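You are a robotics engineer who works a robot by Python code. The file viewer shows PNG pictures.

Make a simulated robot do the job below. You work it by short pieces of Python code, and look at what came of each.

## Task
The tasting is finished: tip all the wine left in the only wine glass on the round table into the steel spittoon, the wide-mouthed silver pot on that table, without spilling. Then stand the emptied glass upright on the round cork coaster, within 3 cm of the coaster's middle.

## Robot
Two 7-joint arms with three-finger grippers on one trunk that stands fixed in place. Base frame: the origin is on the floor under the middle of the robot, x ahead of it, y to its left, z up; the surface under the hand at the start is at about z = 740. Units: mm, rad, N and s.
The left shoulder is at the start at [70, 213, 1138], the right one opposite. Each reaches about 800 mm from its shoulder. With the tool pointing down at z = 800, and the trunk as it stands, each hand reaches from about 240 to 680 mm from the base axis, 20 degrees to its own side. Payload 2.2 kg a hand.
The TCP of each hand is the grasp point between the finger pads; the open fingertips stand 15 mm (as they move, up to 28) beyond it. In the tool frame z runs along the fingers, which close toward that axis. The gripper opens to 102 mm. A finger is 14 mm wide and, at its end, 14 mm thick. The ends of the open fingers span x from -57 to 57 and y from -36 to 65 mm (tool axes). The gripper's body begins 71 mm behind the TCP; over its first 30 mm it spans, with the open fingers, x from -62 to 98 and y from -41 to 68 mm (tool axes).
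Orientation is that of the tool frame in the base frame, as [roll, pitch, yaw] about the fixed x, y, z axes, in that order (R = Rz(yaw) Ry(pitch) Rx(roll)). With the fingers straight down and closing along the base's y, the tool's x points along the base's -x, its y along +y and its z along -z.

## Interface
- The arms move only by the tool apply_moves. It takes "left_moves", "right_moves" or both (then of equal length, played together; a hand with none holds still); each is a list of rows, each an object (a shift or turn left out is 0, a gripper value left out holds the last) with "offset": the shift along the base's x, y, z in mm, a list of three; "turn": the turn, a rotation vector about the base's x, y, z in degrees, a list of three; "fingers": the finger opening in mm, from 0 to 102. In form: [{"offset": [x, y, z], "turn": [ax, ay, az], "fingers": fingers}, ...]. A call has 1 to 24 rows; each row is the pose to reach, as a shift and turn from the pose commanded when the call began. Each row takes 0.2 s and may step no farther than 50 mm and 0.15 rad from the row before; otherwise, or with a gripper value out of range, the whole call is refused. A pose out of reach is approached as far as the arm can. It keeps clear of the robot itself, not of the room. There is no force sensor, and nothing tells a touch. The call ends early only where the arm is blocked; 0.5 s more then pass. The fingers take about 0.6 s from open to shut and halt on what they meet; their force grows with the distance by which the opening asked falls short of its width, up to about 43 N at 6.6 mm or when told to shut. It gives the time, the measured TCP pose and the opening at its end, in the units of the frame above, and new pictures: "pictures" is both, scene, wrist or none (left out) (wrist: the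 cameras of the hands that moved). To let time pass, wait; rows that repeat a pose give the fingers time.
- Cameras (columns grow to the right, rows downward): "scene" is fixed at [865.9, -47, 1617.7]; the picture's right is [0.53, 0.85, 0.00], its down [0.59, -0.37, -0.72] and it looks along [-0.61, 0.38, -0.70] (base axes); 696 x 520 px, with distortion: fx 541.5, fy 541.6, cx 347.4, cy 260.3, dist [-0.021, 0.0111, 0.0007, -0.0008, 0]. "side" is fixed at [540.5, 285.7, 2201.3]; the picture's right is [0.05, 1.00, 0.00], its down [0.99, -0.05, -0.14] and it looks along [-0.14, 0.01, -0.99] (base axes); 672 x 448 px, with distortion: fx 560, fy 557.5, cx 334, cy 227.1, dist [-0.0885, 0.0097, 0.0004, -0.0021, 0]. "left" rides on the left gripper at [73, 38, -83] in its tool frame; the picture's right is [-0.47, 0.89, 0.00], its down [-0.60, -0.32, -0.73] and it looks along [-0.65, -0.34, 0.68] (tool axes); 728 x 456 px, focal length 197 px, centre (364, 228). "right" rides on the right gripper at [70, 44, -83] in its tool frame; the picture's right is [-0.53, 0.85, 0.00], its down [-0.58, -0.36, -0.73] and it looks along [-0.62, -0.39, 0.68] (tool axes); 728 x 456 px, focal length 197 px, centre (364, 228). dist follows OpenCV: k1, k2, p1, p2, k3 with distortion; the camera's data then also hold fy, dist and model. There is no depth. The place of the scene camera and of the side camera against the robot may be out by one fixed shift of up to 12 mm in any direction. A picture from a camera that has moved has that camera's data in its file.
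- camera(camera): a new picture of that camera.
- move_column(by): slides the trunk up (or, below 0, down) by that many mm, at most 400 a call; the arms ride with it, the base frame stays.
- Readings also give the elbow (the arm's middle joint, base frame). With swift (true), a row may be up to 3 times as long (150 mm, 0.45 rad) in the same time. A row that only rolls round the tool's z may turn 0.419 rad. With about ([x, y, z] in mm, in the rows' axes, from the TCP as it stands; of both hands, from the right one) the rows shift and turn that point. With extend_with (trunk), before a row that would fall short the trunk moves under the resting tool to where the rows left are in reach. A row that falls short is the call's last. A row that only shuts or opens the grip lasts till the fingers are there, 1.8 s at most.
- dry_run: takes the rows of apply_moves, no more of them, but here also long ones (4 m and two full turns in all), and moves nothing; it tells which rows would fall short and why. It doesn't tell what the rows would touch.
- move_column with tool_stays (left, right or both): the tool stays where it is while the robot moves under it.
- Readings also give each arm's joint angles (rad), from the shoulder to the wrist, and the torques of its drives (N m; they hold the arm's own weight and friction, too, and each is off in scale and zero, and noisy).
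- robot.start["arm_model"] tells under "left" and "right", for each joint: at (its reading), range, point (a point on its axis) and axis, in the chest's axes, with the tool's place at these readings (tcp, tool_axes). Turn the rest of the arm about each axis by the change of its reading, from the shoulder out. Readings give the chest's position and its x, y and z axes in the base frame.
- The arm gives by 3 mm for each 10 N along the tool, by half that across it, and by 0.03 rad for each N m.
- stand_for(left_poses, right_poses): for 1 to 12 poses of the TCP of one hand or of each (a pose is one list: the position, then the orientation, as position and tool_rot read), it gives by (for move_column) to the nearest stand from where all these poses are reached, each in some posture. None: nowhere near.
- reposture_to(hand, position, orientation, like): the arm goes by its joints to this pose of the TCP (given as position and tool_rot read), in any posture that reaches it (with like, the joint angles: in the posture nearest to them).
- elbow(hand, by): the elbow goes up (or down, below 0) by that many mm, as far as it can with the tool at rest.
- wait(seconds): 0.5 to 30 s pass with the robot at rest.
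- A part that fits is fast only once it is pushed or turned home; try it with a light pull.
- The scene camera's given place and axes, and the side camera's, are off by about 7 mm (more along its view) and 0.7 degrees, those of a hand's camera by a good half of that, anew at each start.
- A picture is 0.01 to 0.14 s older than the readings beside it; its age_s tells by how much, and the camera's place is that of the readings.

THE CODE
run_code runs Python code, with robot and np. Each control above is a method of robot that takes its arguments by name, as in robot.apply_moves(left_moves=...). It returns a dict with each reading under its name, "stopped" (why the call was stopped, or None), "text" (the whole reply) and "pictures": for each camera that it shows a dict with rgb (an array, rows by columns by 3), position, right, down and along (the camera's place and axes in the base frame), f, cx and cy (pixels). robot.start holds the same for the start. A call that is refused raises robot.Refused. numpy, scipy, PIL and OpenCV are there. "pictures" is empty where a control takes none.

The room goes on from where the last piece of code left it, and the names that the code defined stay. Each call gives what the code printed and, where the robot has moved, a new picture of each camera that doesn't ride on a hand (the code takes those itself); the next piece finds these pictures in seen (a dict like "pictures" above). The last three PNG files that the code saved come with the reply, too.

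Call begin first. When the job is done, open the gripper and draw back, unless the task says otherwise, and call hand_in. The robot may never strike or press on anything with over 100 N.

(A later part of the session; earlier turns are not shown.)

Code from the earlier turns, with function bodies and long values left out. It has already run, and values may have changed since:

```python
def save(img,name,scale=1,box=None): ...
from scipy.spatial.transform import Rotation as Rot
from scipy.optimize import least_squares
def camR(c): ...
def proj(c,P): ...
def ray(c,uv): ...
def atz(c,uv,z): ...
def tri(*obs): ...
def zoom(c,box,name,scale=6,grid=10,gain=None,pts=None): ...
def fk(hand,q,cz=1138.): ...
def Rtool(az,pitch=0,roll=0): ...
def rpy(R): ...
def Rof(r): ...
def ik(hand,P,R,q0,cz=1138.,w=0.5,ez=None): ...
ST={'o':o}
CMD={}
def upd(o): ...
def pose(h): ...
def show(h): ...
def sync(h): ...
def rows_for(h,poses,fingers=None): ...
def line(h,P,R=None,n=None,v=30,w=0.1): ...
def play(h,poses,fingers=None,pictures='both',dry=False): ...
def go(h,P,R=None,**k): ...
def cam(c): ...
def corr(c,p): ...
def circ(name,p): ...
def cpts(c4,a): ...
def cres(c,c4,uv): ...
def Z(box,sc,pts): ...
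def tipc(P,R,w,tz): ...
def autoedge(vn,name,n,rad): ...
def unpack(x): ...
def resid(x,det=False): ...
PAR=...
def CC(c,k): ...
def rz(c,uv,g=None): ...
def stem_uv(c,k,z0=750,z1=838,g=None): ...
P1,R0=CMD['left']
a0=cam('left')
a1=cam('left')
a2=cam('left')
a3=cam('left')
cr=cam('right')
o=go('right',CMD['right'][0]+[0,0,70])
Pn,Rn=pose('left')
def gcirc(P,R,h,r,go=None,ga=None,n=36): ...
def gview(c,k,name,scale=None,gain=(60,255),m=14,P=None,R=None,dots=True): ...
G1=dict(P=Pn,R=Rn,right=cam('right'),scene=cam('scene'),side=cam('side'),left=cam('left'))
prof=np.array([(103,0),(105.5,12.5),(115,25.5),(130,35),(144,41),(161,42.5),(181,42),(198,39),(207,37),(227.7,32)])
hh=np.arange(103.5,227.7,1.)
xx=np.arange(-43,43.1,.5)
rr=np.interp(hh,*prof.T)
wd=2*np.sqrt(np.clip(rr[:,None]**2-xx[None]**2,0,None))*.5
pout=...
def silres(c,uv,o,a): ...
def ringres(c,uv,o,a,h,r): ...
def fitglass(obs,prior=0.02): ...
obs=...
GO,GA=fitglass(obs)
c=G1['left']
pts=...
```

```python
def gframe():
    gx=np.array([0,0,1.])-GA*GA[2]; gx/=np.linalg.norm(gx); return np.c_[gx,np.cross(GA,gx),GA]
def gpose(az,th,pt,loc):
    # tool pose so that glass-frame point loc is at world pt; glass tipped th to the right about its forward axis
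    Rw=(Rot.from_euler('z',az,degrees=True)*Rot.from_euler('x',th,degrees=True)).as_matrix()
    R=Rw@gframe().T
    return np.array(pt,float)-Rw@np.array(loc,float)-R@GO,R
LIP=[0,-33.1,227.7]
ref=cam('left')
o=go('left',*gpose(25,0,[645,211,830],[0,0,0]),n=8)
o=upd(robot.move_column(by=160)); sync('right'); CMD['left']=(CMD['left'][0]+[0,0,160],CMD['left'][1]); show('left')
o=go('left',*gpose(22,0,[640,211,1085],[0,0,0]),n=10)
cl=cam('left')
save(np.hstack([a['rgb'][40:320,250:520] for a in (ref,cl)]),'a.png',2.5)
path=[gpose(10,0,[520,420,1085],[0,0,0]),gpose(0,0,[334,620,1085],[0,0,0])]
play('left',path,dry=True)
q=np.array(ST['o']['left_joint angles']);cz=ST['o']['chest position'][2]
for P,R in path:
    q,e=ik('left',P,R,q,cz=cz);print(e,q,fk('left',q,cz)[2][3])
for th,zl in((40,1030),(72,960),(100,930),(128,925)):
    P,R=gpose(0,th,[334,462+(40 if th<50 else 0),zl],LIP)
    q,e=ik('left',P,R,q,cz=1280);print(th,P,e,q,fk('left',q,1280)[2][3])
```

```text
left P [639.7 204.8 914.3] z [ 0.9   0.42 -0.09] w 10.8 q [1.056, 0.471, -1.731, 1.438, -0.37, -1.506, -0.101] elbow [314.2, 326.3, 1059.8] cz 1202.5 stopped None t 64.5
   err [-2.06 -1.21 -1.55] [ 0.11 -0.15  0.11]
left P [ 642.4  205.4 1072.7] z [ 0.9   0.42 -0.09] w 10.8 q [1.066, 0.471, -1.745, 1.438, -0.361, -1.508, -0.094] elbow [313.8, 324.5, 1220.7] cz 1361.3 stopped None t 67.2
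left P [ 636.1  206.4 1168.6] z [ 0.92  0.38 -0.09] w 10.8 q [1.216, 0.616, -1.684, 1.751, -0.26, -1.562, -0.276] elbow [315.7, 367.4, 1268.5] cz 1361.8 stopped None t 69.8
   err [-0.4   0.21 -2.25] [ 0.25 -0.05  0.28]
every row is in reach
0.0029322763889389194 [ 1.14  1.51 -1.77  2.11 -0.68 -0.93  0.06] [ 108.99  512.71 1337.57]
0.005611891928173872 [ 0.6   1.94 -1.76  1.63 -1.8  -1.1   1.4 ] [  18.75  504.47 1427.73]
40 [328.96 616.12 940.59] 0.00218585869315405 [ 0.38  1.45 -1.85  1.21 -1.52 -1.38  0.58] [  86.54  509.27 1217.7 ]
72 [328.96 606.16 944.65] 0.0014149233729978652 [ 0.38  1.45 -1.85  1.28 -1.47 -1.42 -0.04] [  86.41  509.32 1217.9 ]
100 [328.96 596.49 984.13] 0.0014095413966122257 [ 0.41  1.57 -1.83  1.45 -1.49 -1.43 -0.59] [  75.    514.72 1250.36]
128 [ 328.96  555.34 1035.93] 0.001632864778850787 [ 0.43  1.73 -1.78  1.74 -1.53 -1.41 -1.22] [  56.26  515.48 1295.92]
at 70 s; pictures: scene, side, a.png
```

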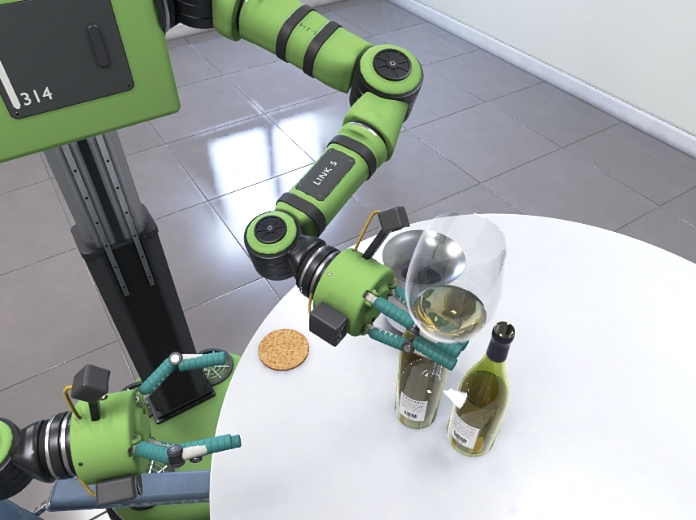

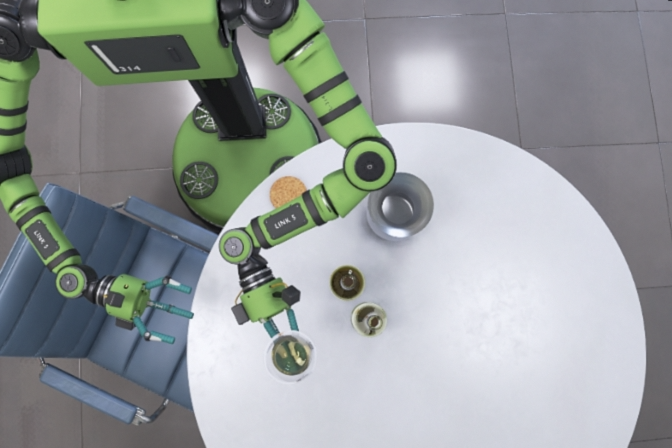

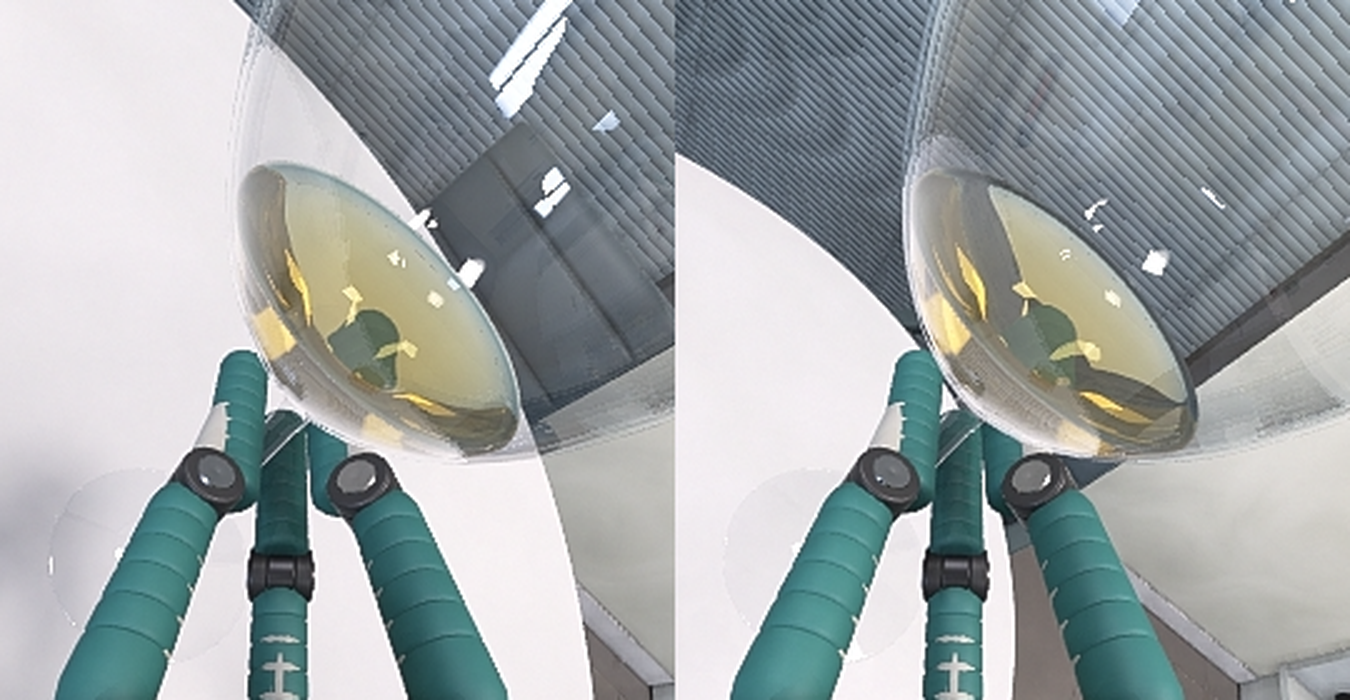

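```python
o=go('left',*gpose(10,0,[520,420,1092],[0,0,0]),n=18)
cr=cam('right'); save(cr['rgb'],'r.png',1.5)
o=go('left',*gpose(0,0,[334,625,1085],[0,0,0]),n=20)
cl=cam('left')
save(cl['rgb'],'l.png',1.5)
```

```text
left P [ 514.2  415.8 1176.2] z [ 0.98  0.17 -0.1 ] w 10.8 q [1.129, 1.525, -1.752, 2.131, -0.661, -0.929, 0.035] elbow [107.5, 513.5, 1343.1] cz 1363.3 stopped None t 73.9
   err [-1.38 -0.22 -1.65] [ 0.19  0.24 -0.07]
left P [ 328.6  621.3 1168.7] z [ 0.99  0.   -0.1 ] w 10.8 q [0.951, 1.97, -1.953, 1.599, -1.972, -0.972, 1.463] elbow [-13.4, 501.6, 1408.7] cz 1363.7 stopped None t 78.4
   err [-0.36 -0.55 -2.15] [0.06 0.27 0.05]
at 78 s; pictures: scene, side, r.png, l.png
```

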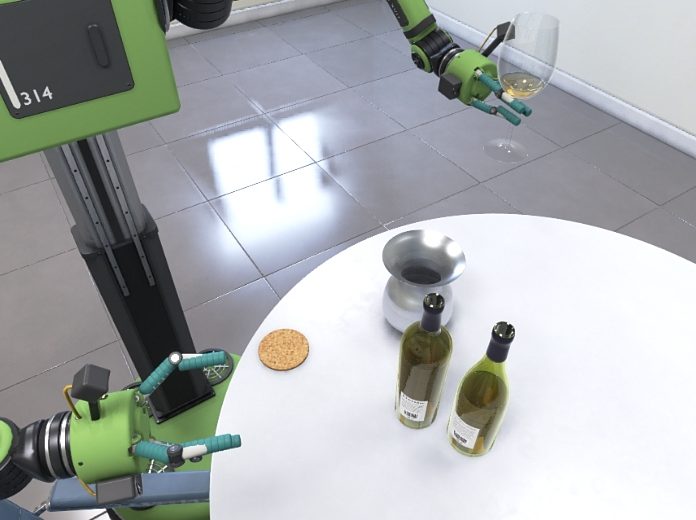

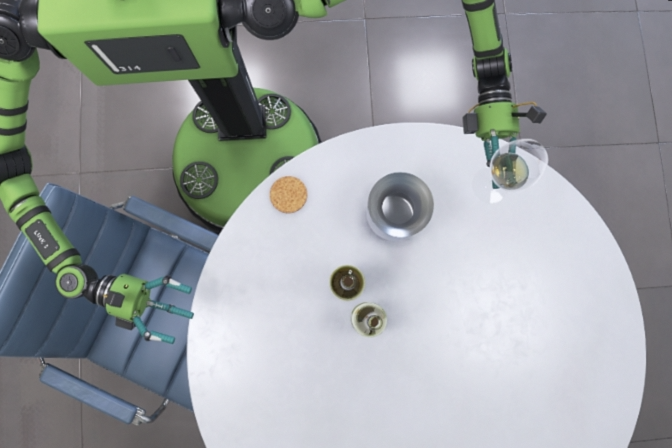

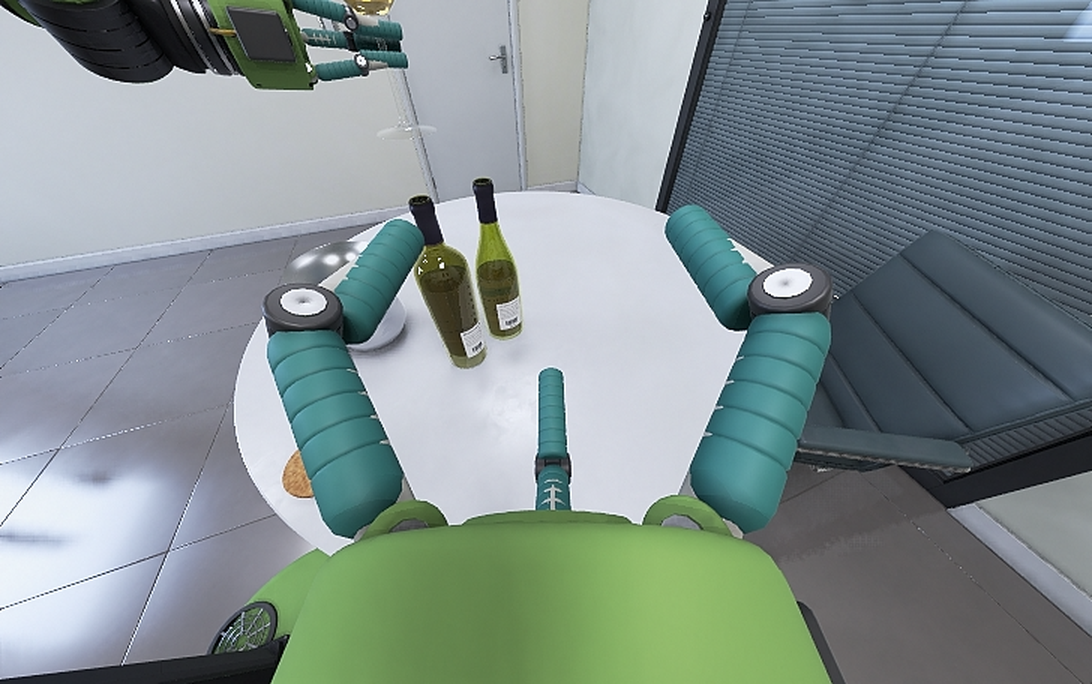

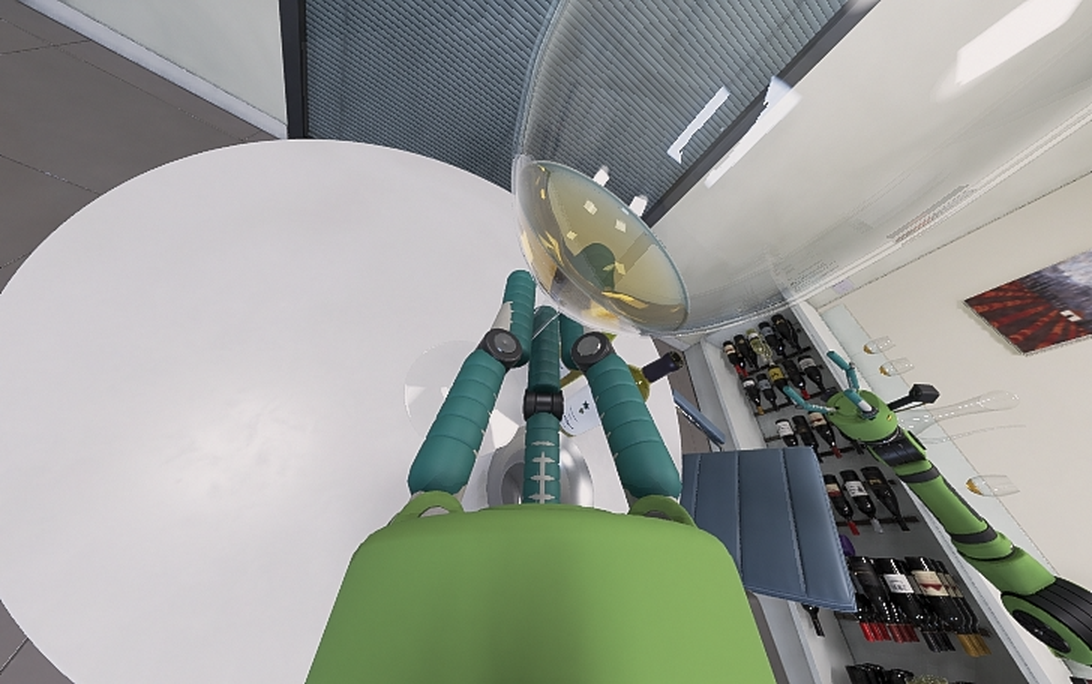

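```python
o=upd(robot.move_column(by=-100)); sync('right'); CMD['left']=(CMD['left'][0]+[0,0,-100],CMD['left'][1]); show('left')
o=go('right',[385,165,970],Rtool(100,0,-32))
o=go('left',*gpose(0,45,[334,495,1030],LIP),n=20)
def grab(): 
    P,R=pose('left'); return dict(P=P,R=R,right=cam('right'),scene=cam('scene'),side=cam('side'),left=cam('left'))
G2=grab()
gview(G2['right'],'right','a.png',m=50); gview(G2['scene'],'scene','b.png',m=50); save(G2['left']['rgb'],'l.png',1.5)
```

```text
left P [ 327.3  620.8 1069.5] z [ 0.99 -0.   -0.1 ] w 10.8 q [0.988, 1.979, -1.969, 1.602, -1.991, -0.955, 1.47] elbow [-16.9, 502.1, 1306.7] cz 1262.1 stopped None t 80.3
right P [384.7 164.5 968.4] z [-0.17  0.98 -0.  ] w 97.8 q [0.586, 0.236, -1.114, 1.361, -0.848, 0.808, -2.272] elbow [245.1, -257.7, 1020.3] cz 1262.1 stopped None t 83.5
   err [-0.3 -0.5 -1.6] [ 0.04 -0.24  0.01]
left P [327.5 616.5 949.4] z [ 1.    0.07 -0.07] w 10.8 q [0.956, 1.545, -2.402, 1.335, -1.531, -1.365, 0.468] elbow [78.9, 514.2, 1228.3] cz 1259.5 stopped None t 88.0
   err [-1.46  0.02 -1.48] [ 0.17  0.05 -0.03]
a.png (297, 0, 442, 164) 6
b.png (389, 116, 572, 290) 5
at 88 s; pictures: scene, side, a.png, b.png, l.png
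```

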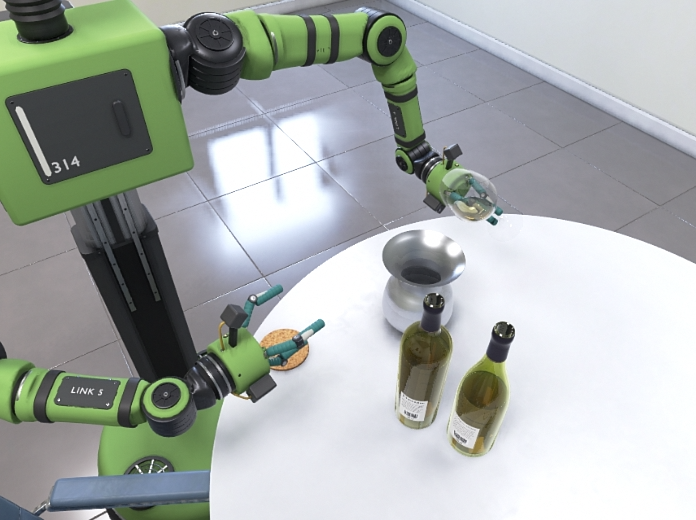

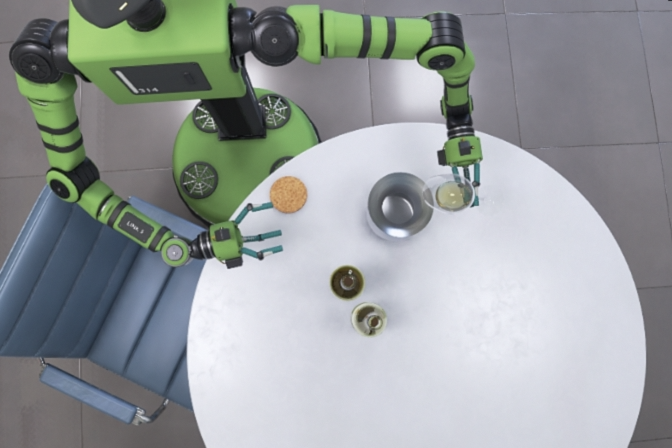

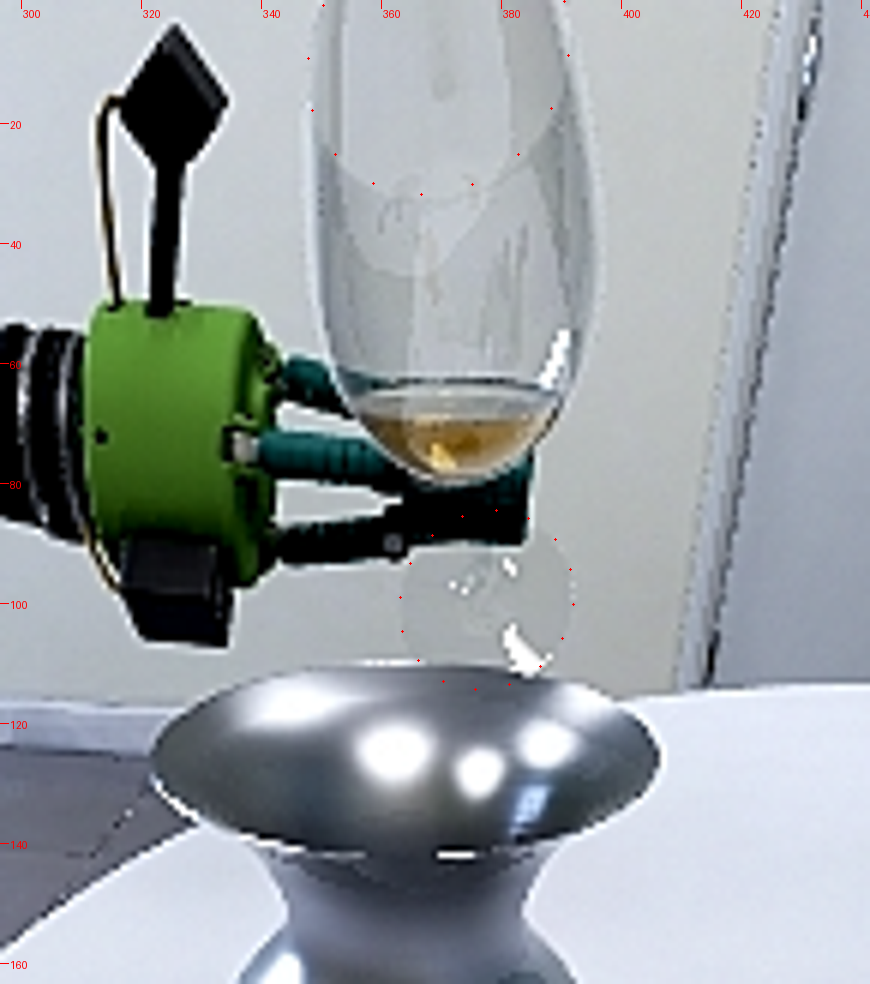

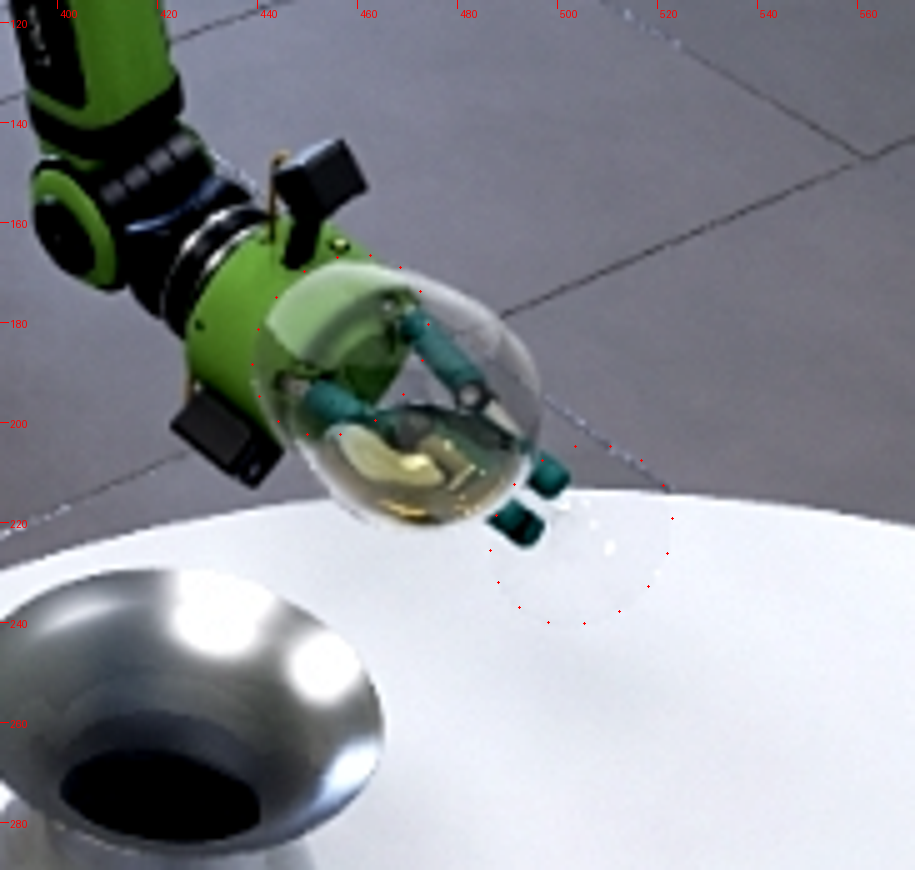

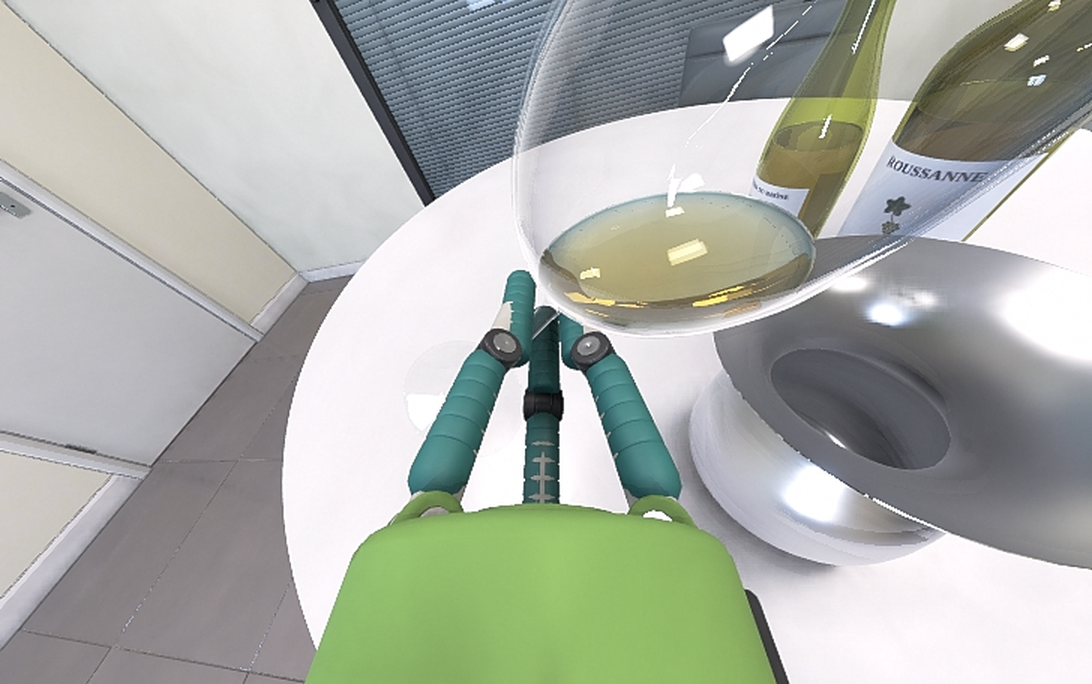

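```python
SP=PAR['spit']
def clear(P,R):
    rim=cpts(SP,np.linspace(0,2*np.pi,180))
    G=np.vstack([gcirc(P,R,h,np.interp(h,*pout.T),n=60) for h in np.arange(100,228,4)]+[gcirc(P,R,227.7,33.1,n=60)])
    return np.sqrt(((G[:,None]-rim[None])**2).sum(2)).min()
def lipat(th):
    z=np.interp(th,[45,60,72,80,90,100,110,135],[1030,988,962,949,937,928,923,920])
    y=np.interp(th,[45,60,72,100,135],[495,472,462,462,468])
    return np.array([SP[0]+1,y,z+1.5])
def pourpose(th): return gpose(0,th,lipat(th),LIP)
for th in (45,60,72,80,90,100,110,120,135): print(th,round(clear(*pourpose(th)),1),pourpose(th)[0])
play('left',[pourpose(t) for t in np.linspace(50,135,18)],dry=True)
def sweep(a,b,n,ease=True):
    s=np.arange(1,n+1)/n
    if ease: s=.5-.5*np.cos(np.pi*s)
    return [pourpose(a+(b-a)*x) for x in s]
o=play('left',sweep(45,72,14))
G3=grab()
def lipnow():
    P,R=pose('left'); g=gcirc(P,R,227.7,33.1,n=360); a=R@GA
    print('lip',g[np.argmin(g[:,2])],'tilt',round(np.degrees(np.arccos(a[2])),1),'clear',round(clear(P,R),1))
lipnow()
gview(G3['right'],'right','a.png',m=60); gview(G3['side'],'side','b.png',m=50); save(G3['left']['rgb'],'l.png',1.5)
```

```text
45 56.0 [330.05 616.48 952.38]
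60 30.8 [330.05 609.82 944.52]
72 20.5 [330.05 606.16 948.15]
80 18.8 [330.05 606.89 955.36]
90 20.3 [330.05 603.85 968.45]
100 24.0 [330.05 596.49 983.63]
110 30.5 [ 330.05  586.76 1001.16]
120 39.6 [ 330.05  573.3  1020.16]
135 50.1 [ 330.05  547.12 1042.98]
every row is in reach
left P [328.7 606.2 944.6] z [ 1.    0.09 -0.03] w 10.8 q [0.888, 1.531, -2.344, 1.377, -1.482, -1.41, -0.058] elbow [79.6, 516.2, 1220.6] cz 1256.0 stopped None t 91.1
   err [-1.35  0.04 -3.55] [ 0.18 -0.01 -0.13]
lip [333.42 461.98 959.5 ] tilt 72.2 clear 16.7
a.png (284, 0, 454, 162) 5
b.png (353, 131, 555, 263) 4
at 91 s; pictures: scene, side, a.png, b.png, l.png
```

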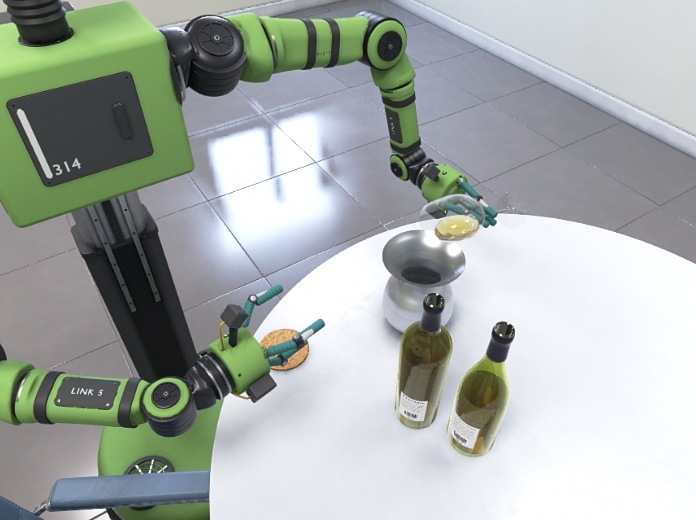

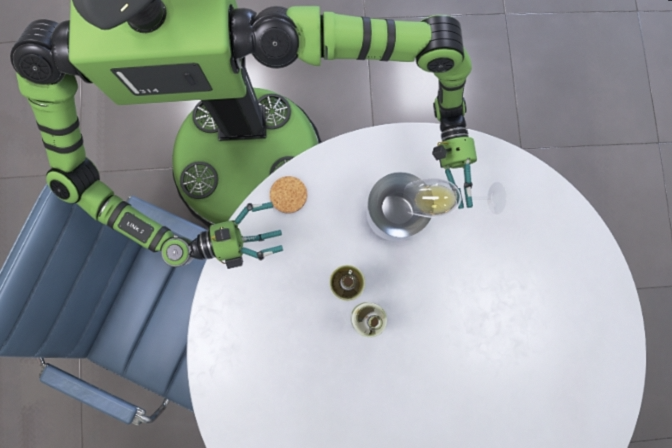

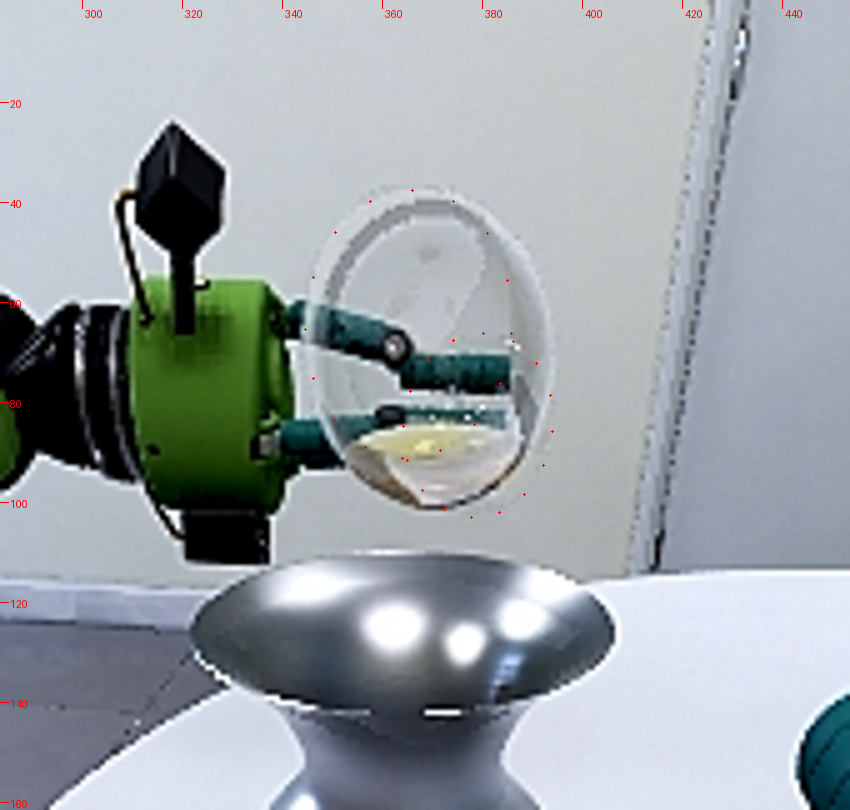

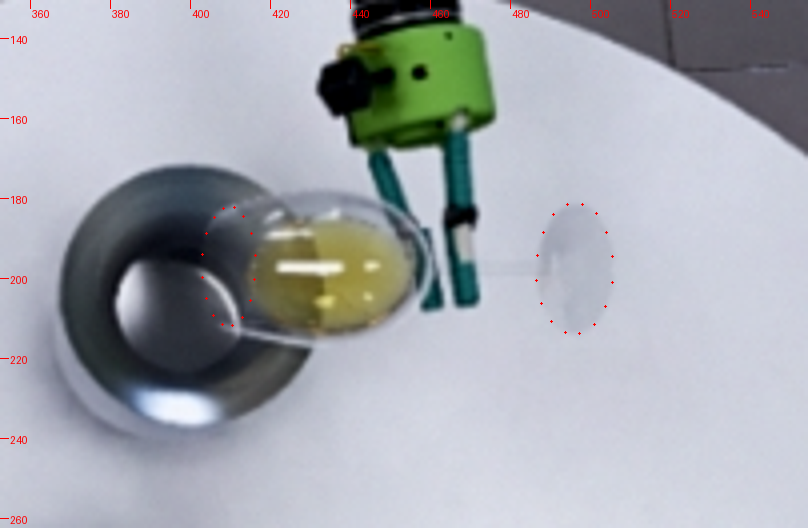

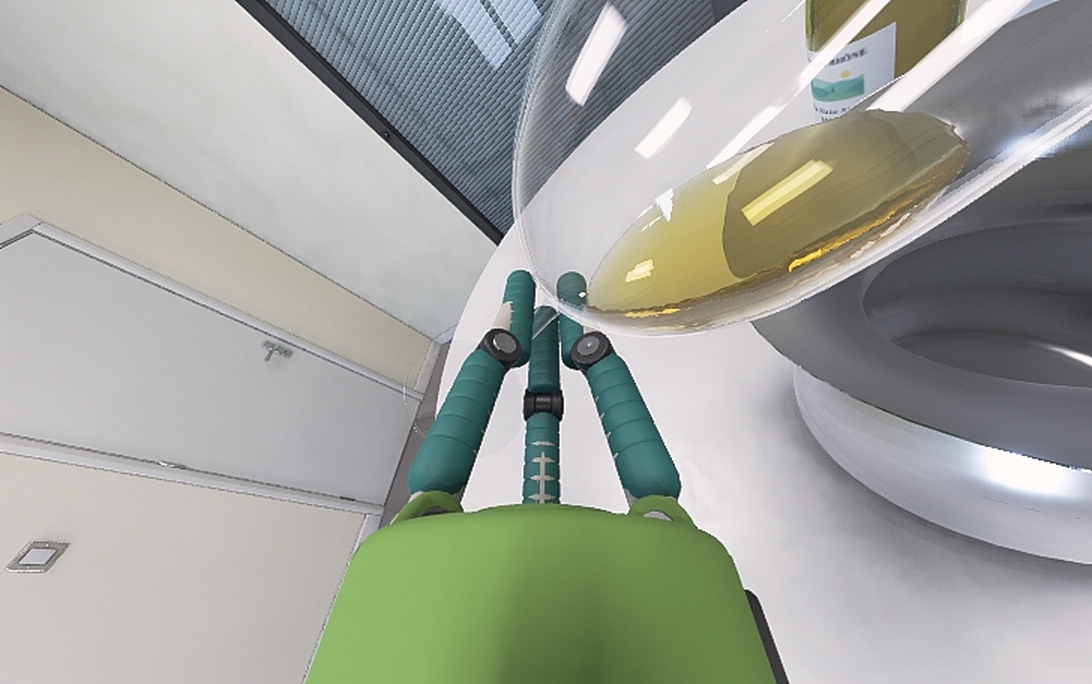

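```python
o=play('left',sweep(72,79,5,False),pictures='none')
o=play('left',sweep(79,106,24,False),pictures='both')
G4=grab(); lipnow()
gview(G4['right'],'right','a.png',m=60,dots=False); gview(G4['scene'],'scene','b.png',m=60,dots=False); save(G4['left']['rgb'],'l.png',1.5)
```

```text
left P [328.4 607.  951.1] z [ 1.    0.09 -0.02] w 10.8 q [0.89, 1.546, -2.33, 1.395, -1.489, -1.41, -0.185] elbow [78.8, 513.5, 1222.7] cz 1256.0 stopped None t 93.2
   err [-1.65  0.04 -3.36] [ 0.   -0.11 -0.14]
left P [328.8 590.3 991.2] z [1.   0.09 0.03] w 10.8 q [0.915, 1.684, -2.231, 1.56, -1.573, -1.342, -0.73] elbow [49.9, 514.9, 1251.2] cz 1259.3 stopped None t 98.5
   err [-1.25 -0.82 -3.19] [ 0.33 -0.11 -0.23]
lip [333.46 462.58 922.58] tilt 106.3 clear 24.7
a.png (283, 0, 458, 175) 5
b.png (350, 96, 590, 315) 4
at 99 s; pictures: scene, side, a.png, b.png, l.png
```

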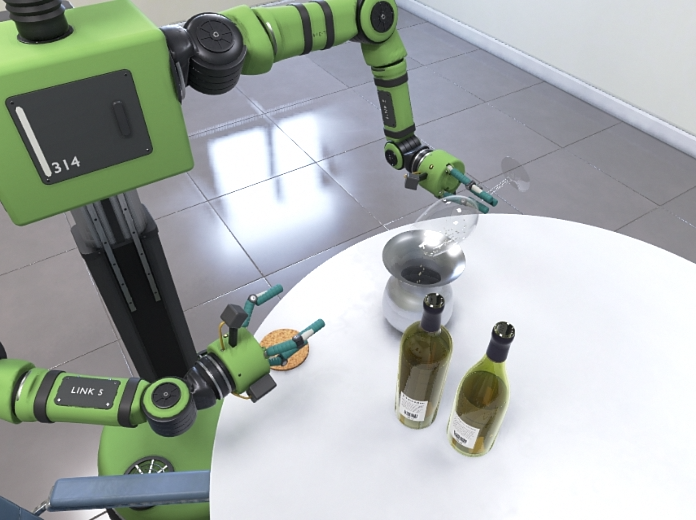

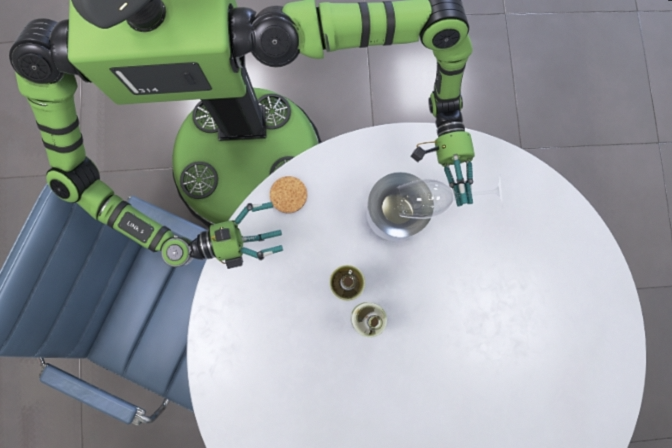

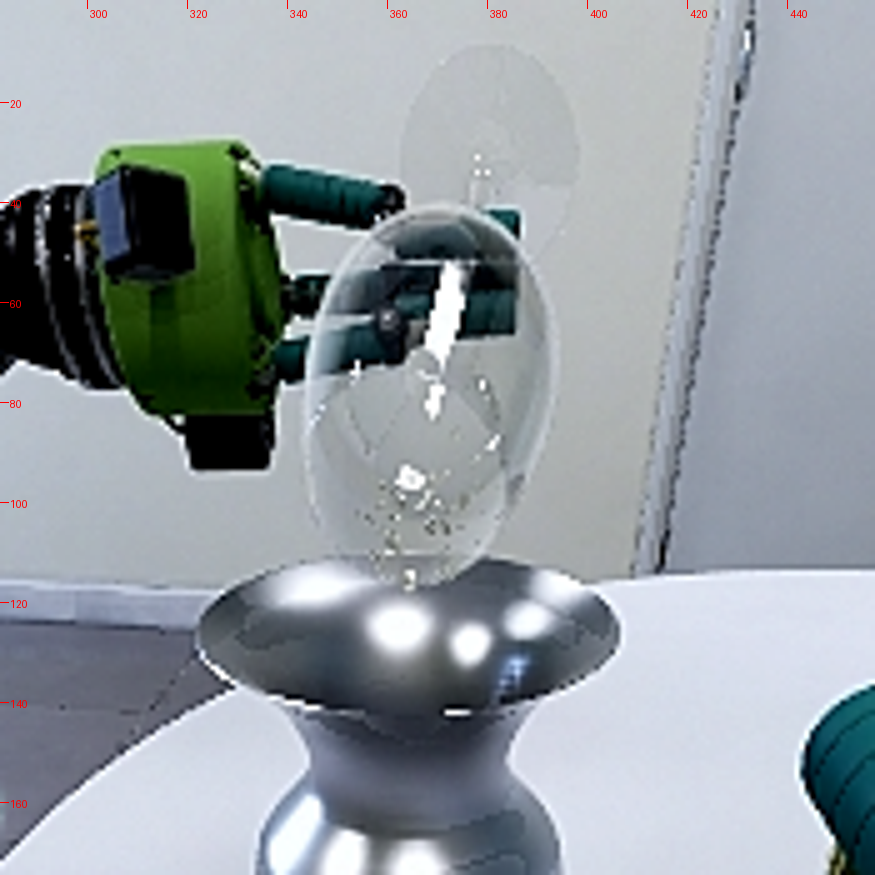

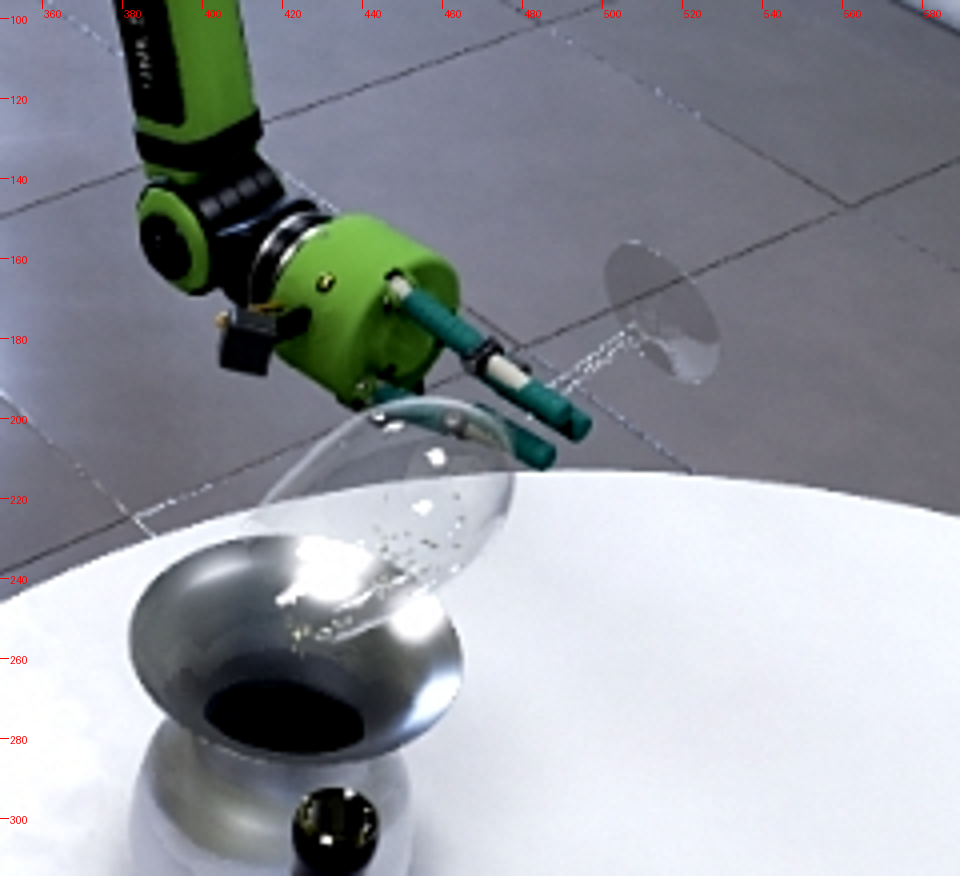

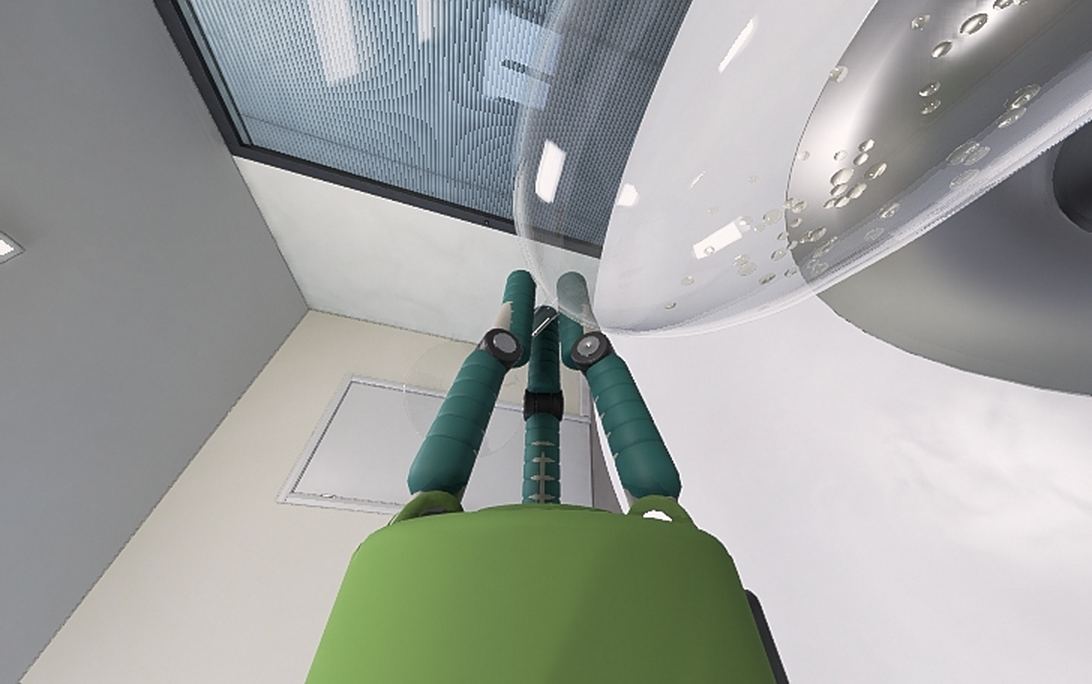

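```python
o=play('left',sweep(106,118,8)); a0=cam('left')
d=np.abs(a0['rgb'][170:230,330:420].astype(int)-G4['left']['rgb'][170:230,330:420]).mean(); print(d)
o=play('left',sweep(118,130,8)); a1=cam('left')
o=upd(robot.wait(seconds=6)); 
G5=grab(); lipnow()
gview(G5['right'],'right','a.png',m=60); gview(G5['side'],'side','b.png',m=60,dots=False); save(np.vstack([a1['rgb'][:330],G5['left']['rgb'][:330]]),'l.png',1.5)
```

```text
left P [ 328.4  576.9 1013.6] z [1.   0.08 0.04] w 10.8 q [0.918, 1.766, -2.168, 1.67, -1.618, -1.288, -0.97] elbow [34.0, 514.5, 1268.0] cz 1259.3 stopped None t 103.4
   err [-1.65  0.63 -2.98] [-0.02 -0.01 -0.24]
14.941358024691358
left P [ 329.   557.8 1034.4] z [1.   0.07 0.06] w 10.8 q [0.864, 1.824, -2.087, 1.785, -1.625, -1.272, -1.243] elbow [20.2, 510.3, 1281.7] cz 1259.0 stopped None t 105.4
   err [-1.05  1.25 -1.82] [ 0.2  -0.1  -0.13]
lip [334.14 468.78 919.97] tilt 130.2 clear 44.4
a.png (283, 0, 462, 175) 5
b.png (327, 106, 555, 275) 4
at 111 s; pictures: scene, side, a.png, b.png, l.png
```

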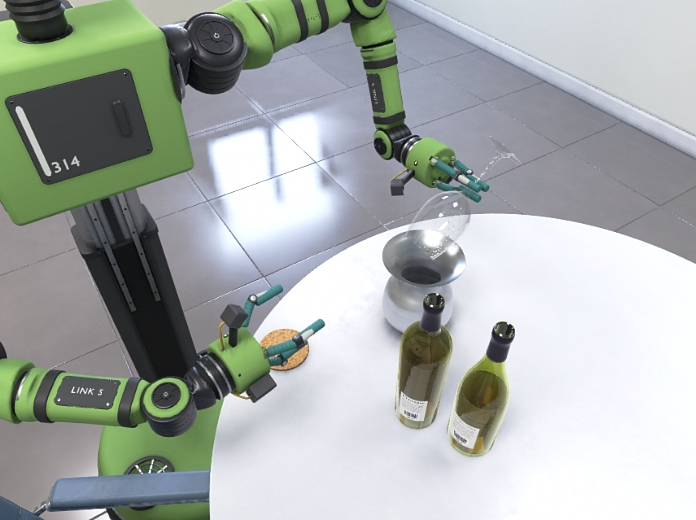

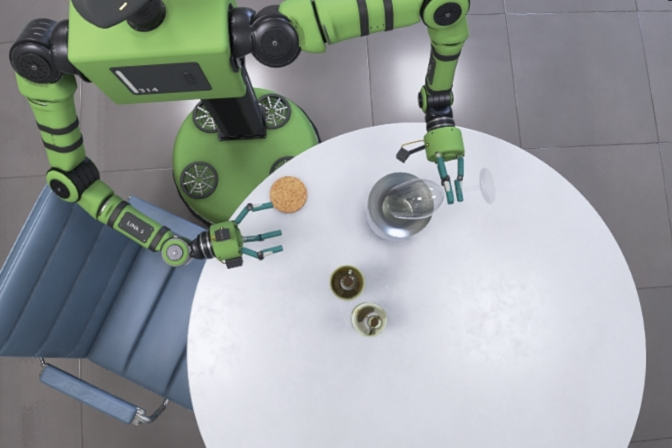

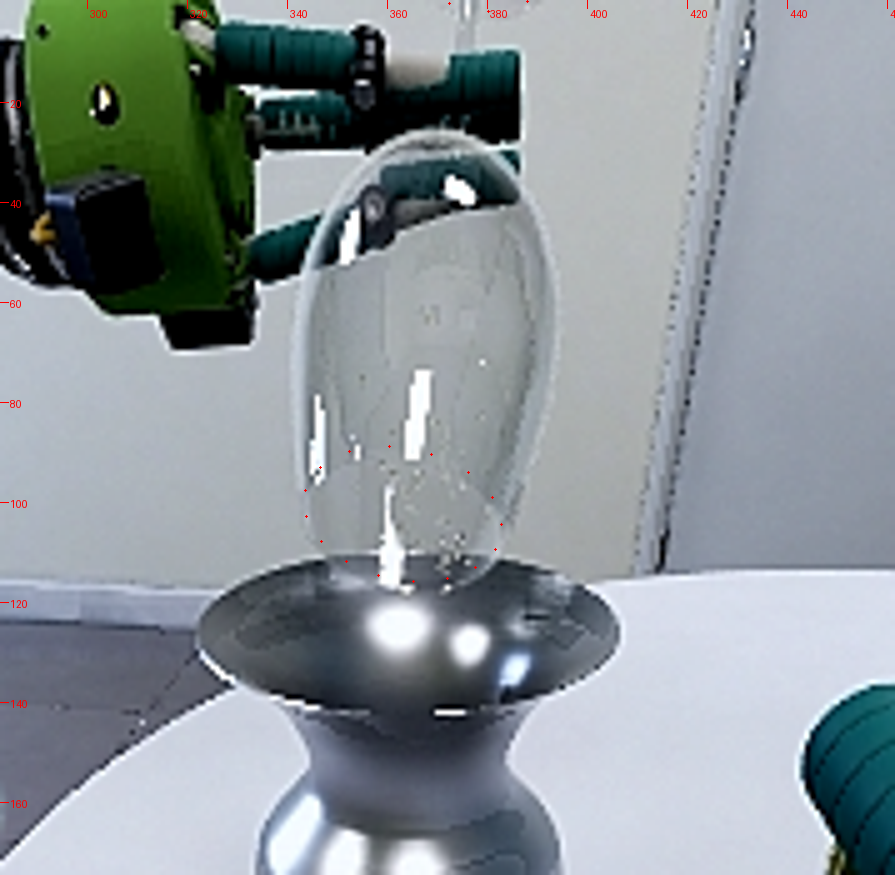

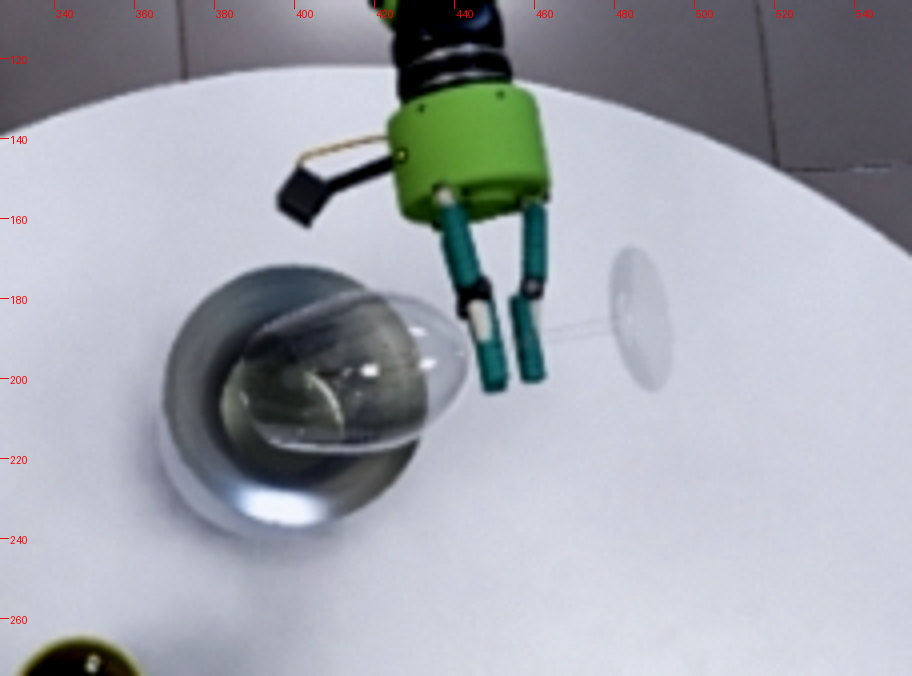

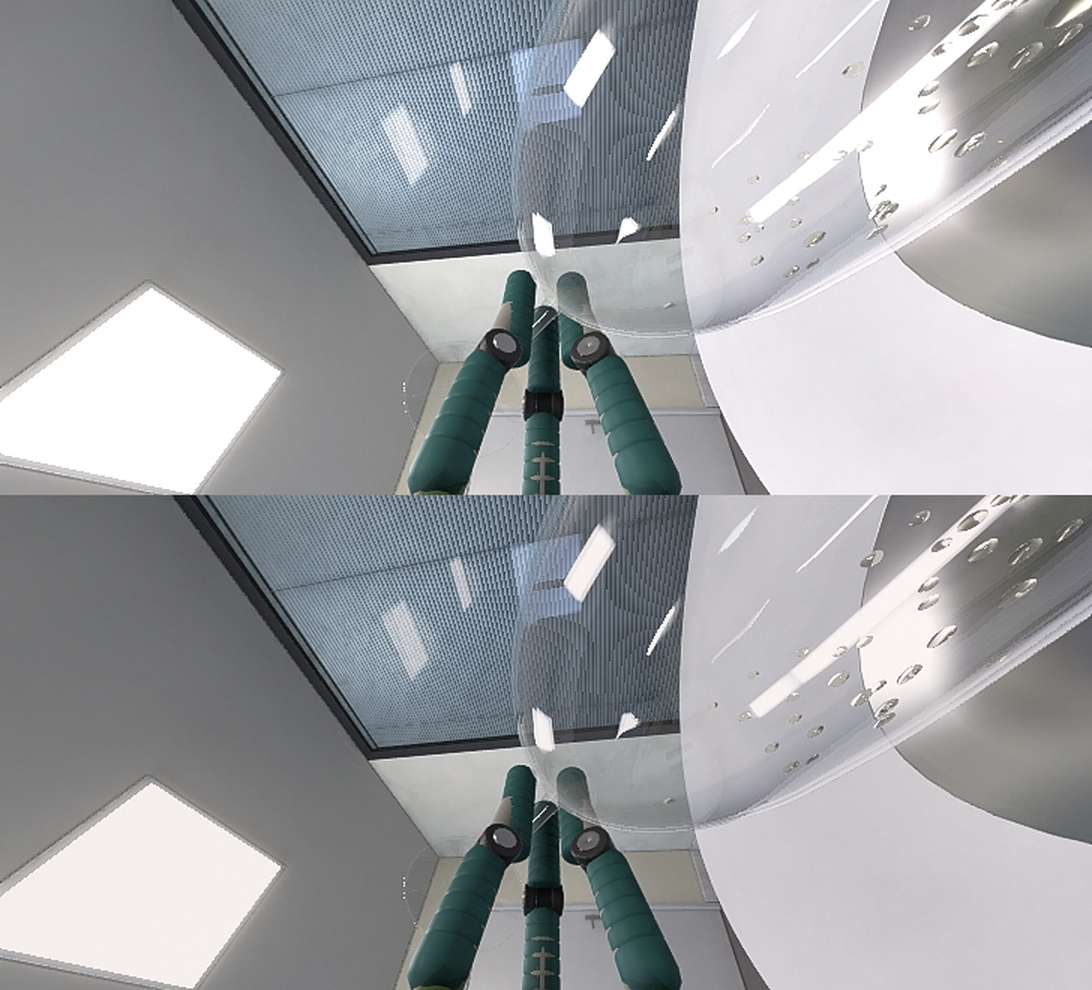

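```python
o=upd(robot.wait(seconds=12)); a1=cam('left')
o=play('left',sweep(130,60,24))
o=upd(robot.wait(seconds=1))
o=go('left',*gpose(0,0,[334,625,960],[0,0,0]),n=16)
G6=grab()
gview(G6['right'],'right','a.png',m=30); gview(G6['scene'],'scene','b.png',m=40); save(np.vstack([a1['rgb'][:330],G6['left']['rgb'][:330]]),'l.png',1.5)
```

```text
left P [328.9 608.3 942.9] z [ 1.    0.08 -0.05] w 10.8 q [0.724, 1.515, -2.185, 1.34, -1.491, -1.398, 0.168] elbow [82.8, 510.3, 1220.8] cz 1259.0 stopped None t 128.4
   err [-1.15 -1.52 -1.62] [ 0.45 -0.03 -0.2 ]
left P [ 327.2  621.9 1043.1] z [ 1.    0.   -0.09] w 10.8 q [0.728, 1.874, -1.892, 1.55, -1.824, -1.117, 1.386] elbow [20.6, 507.9, 1301.6] cz 1259.0 stopped None t 132.9
   err [-1.76  0.05 -2.75] [ 0.31 -0.39  0.02]
a.png (327, 0, 435, 105) 9
b.png (431, 47, 577, 258) 4
at 133 s; pictures: scene, side, a.png, b.png, l.png
```

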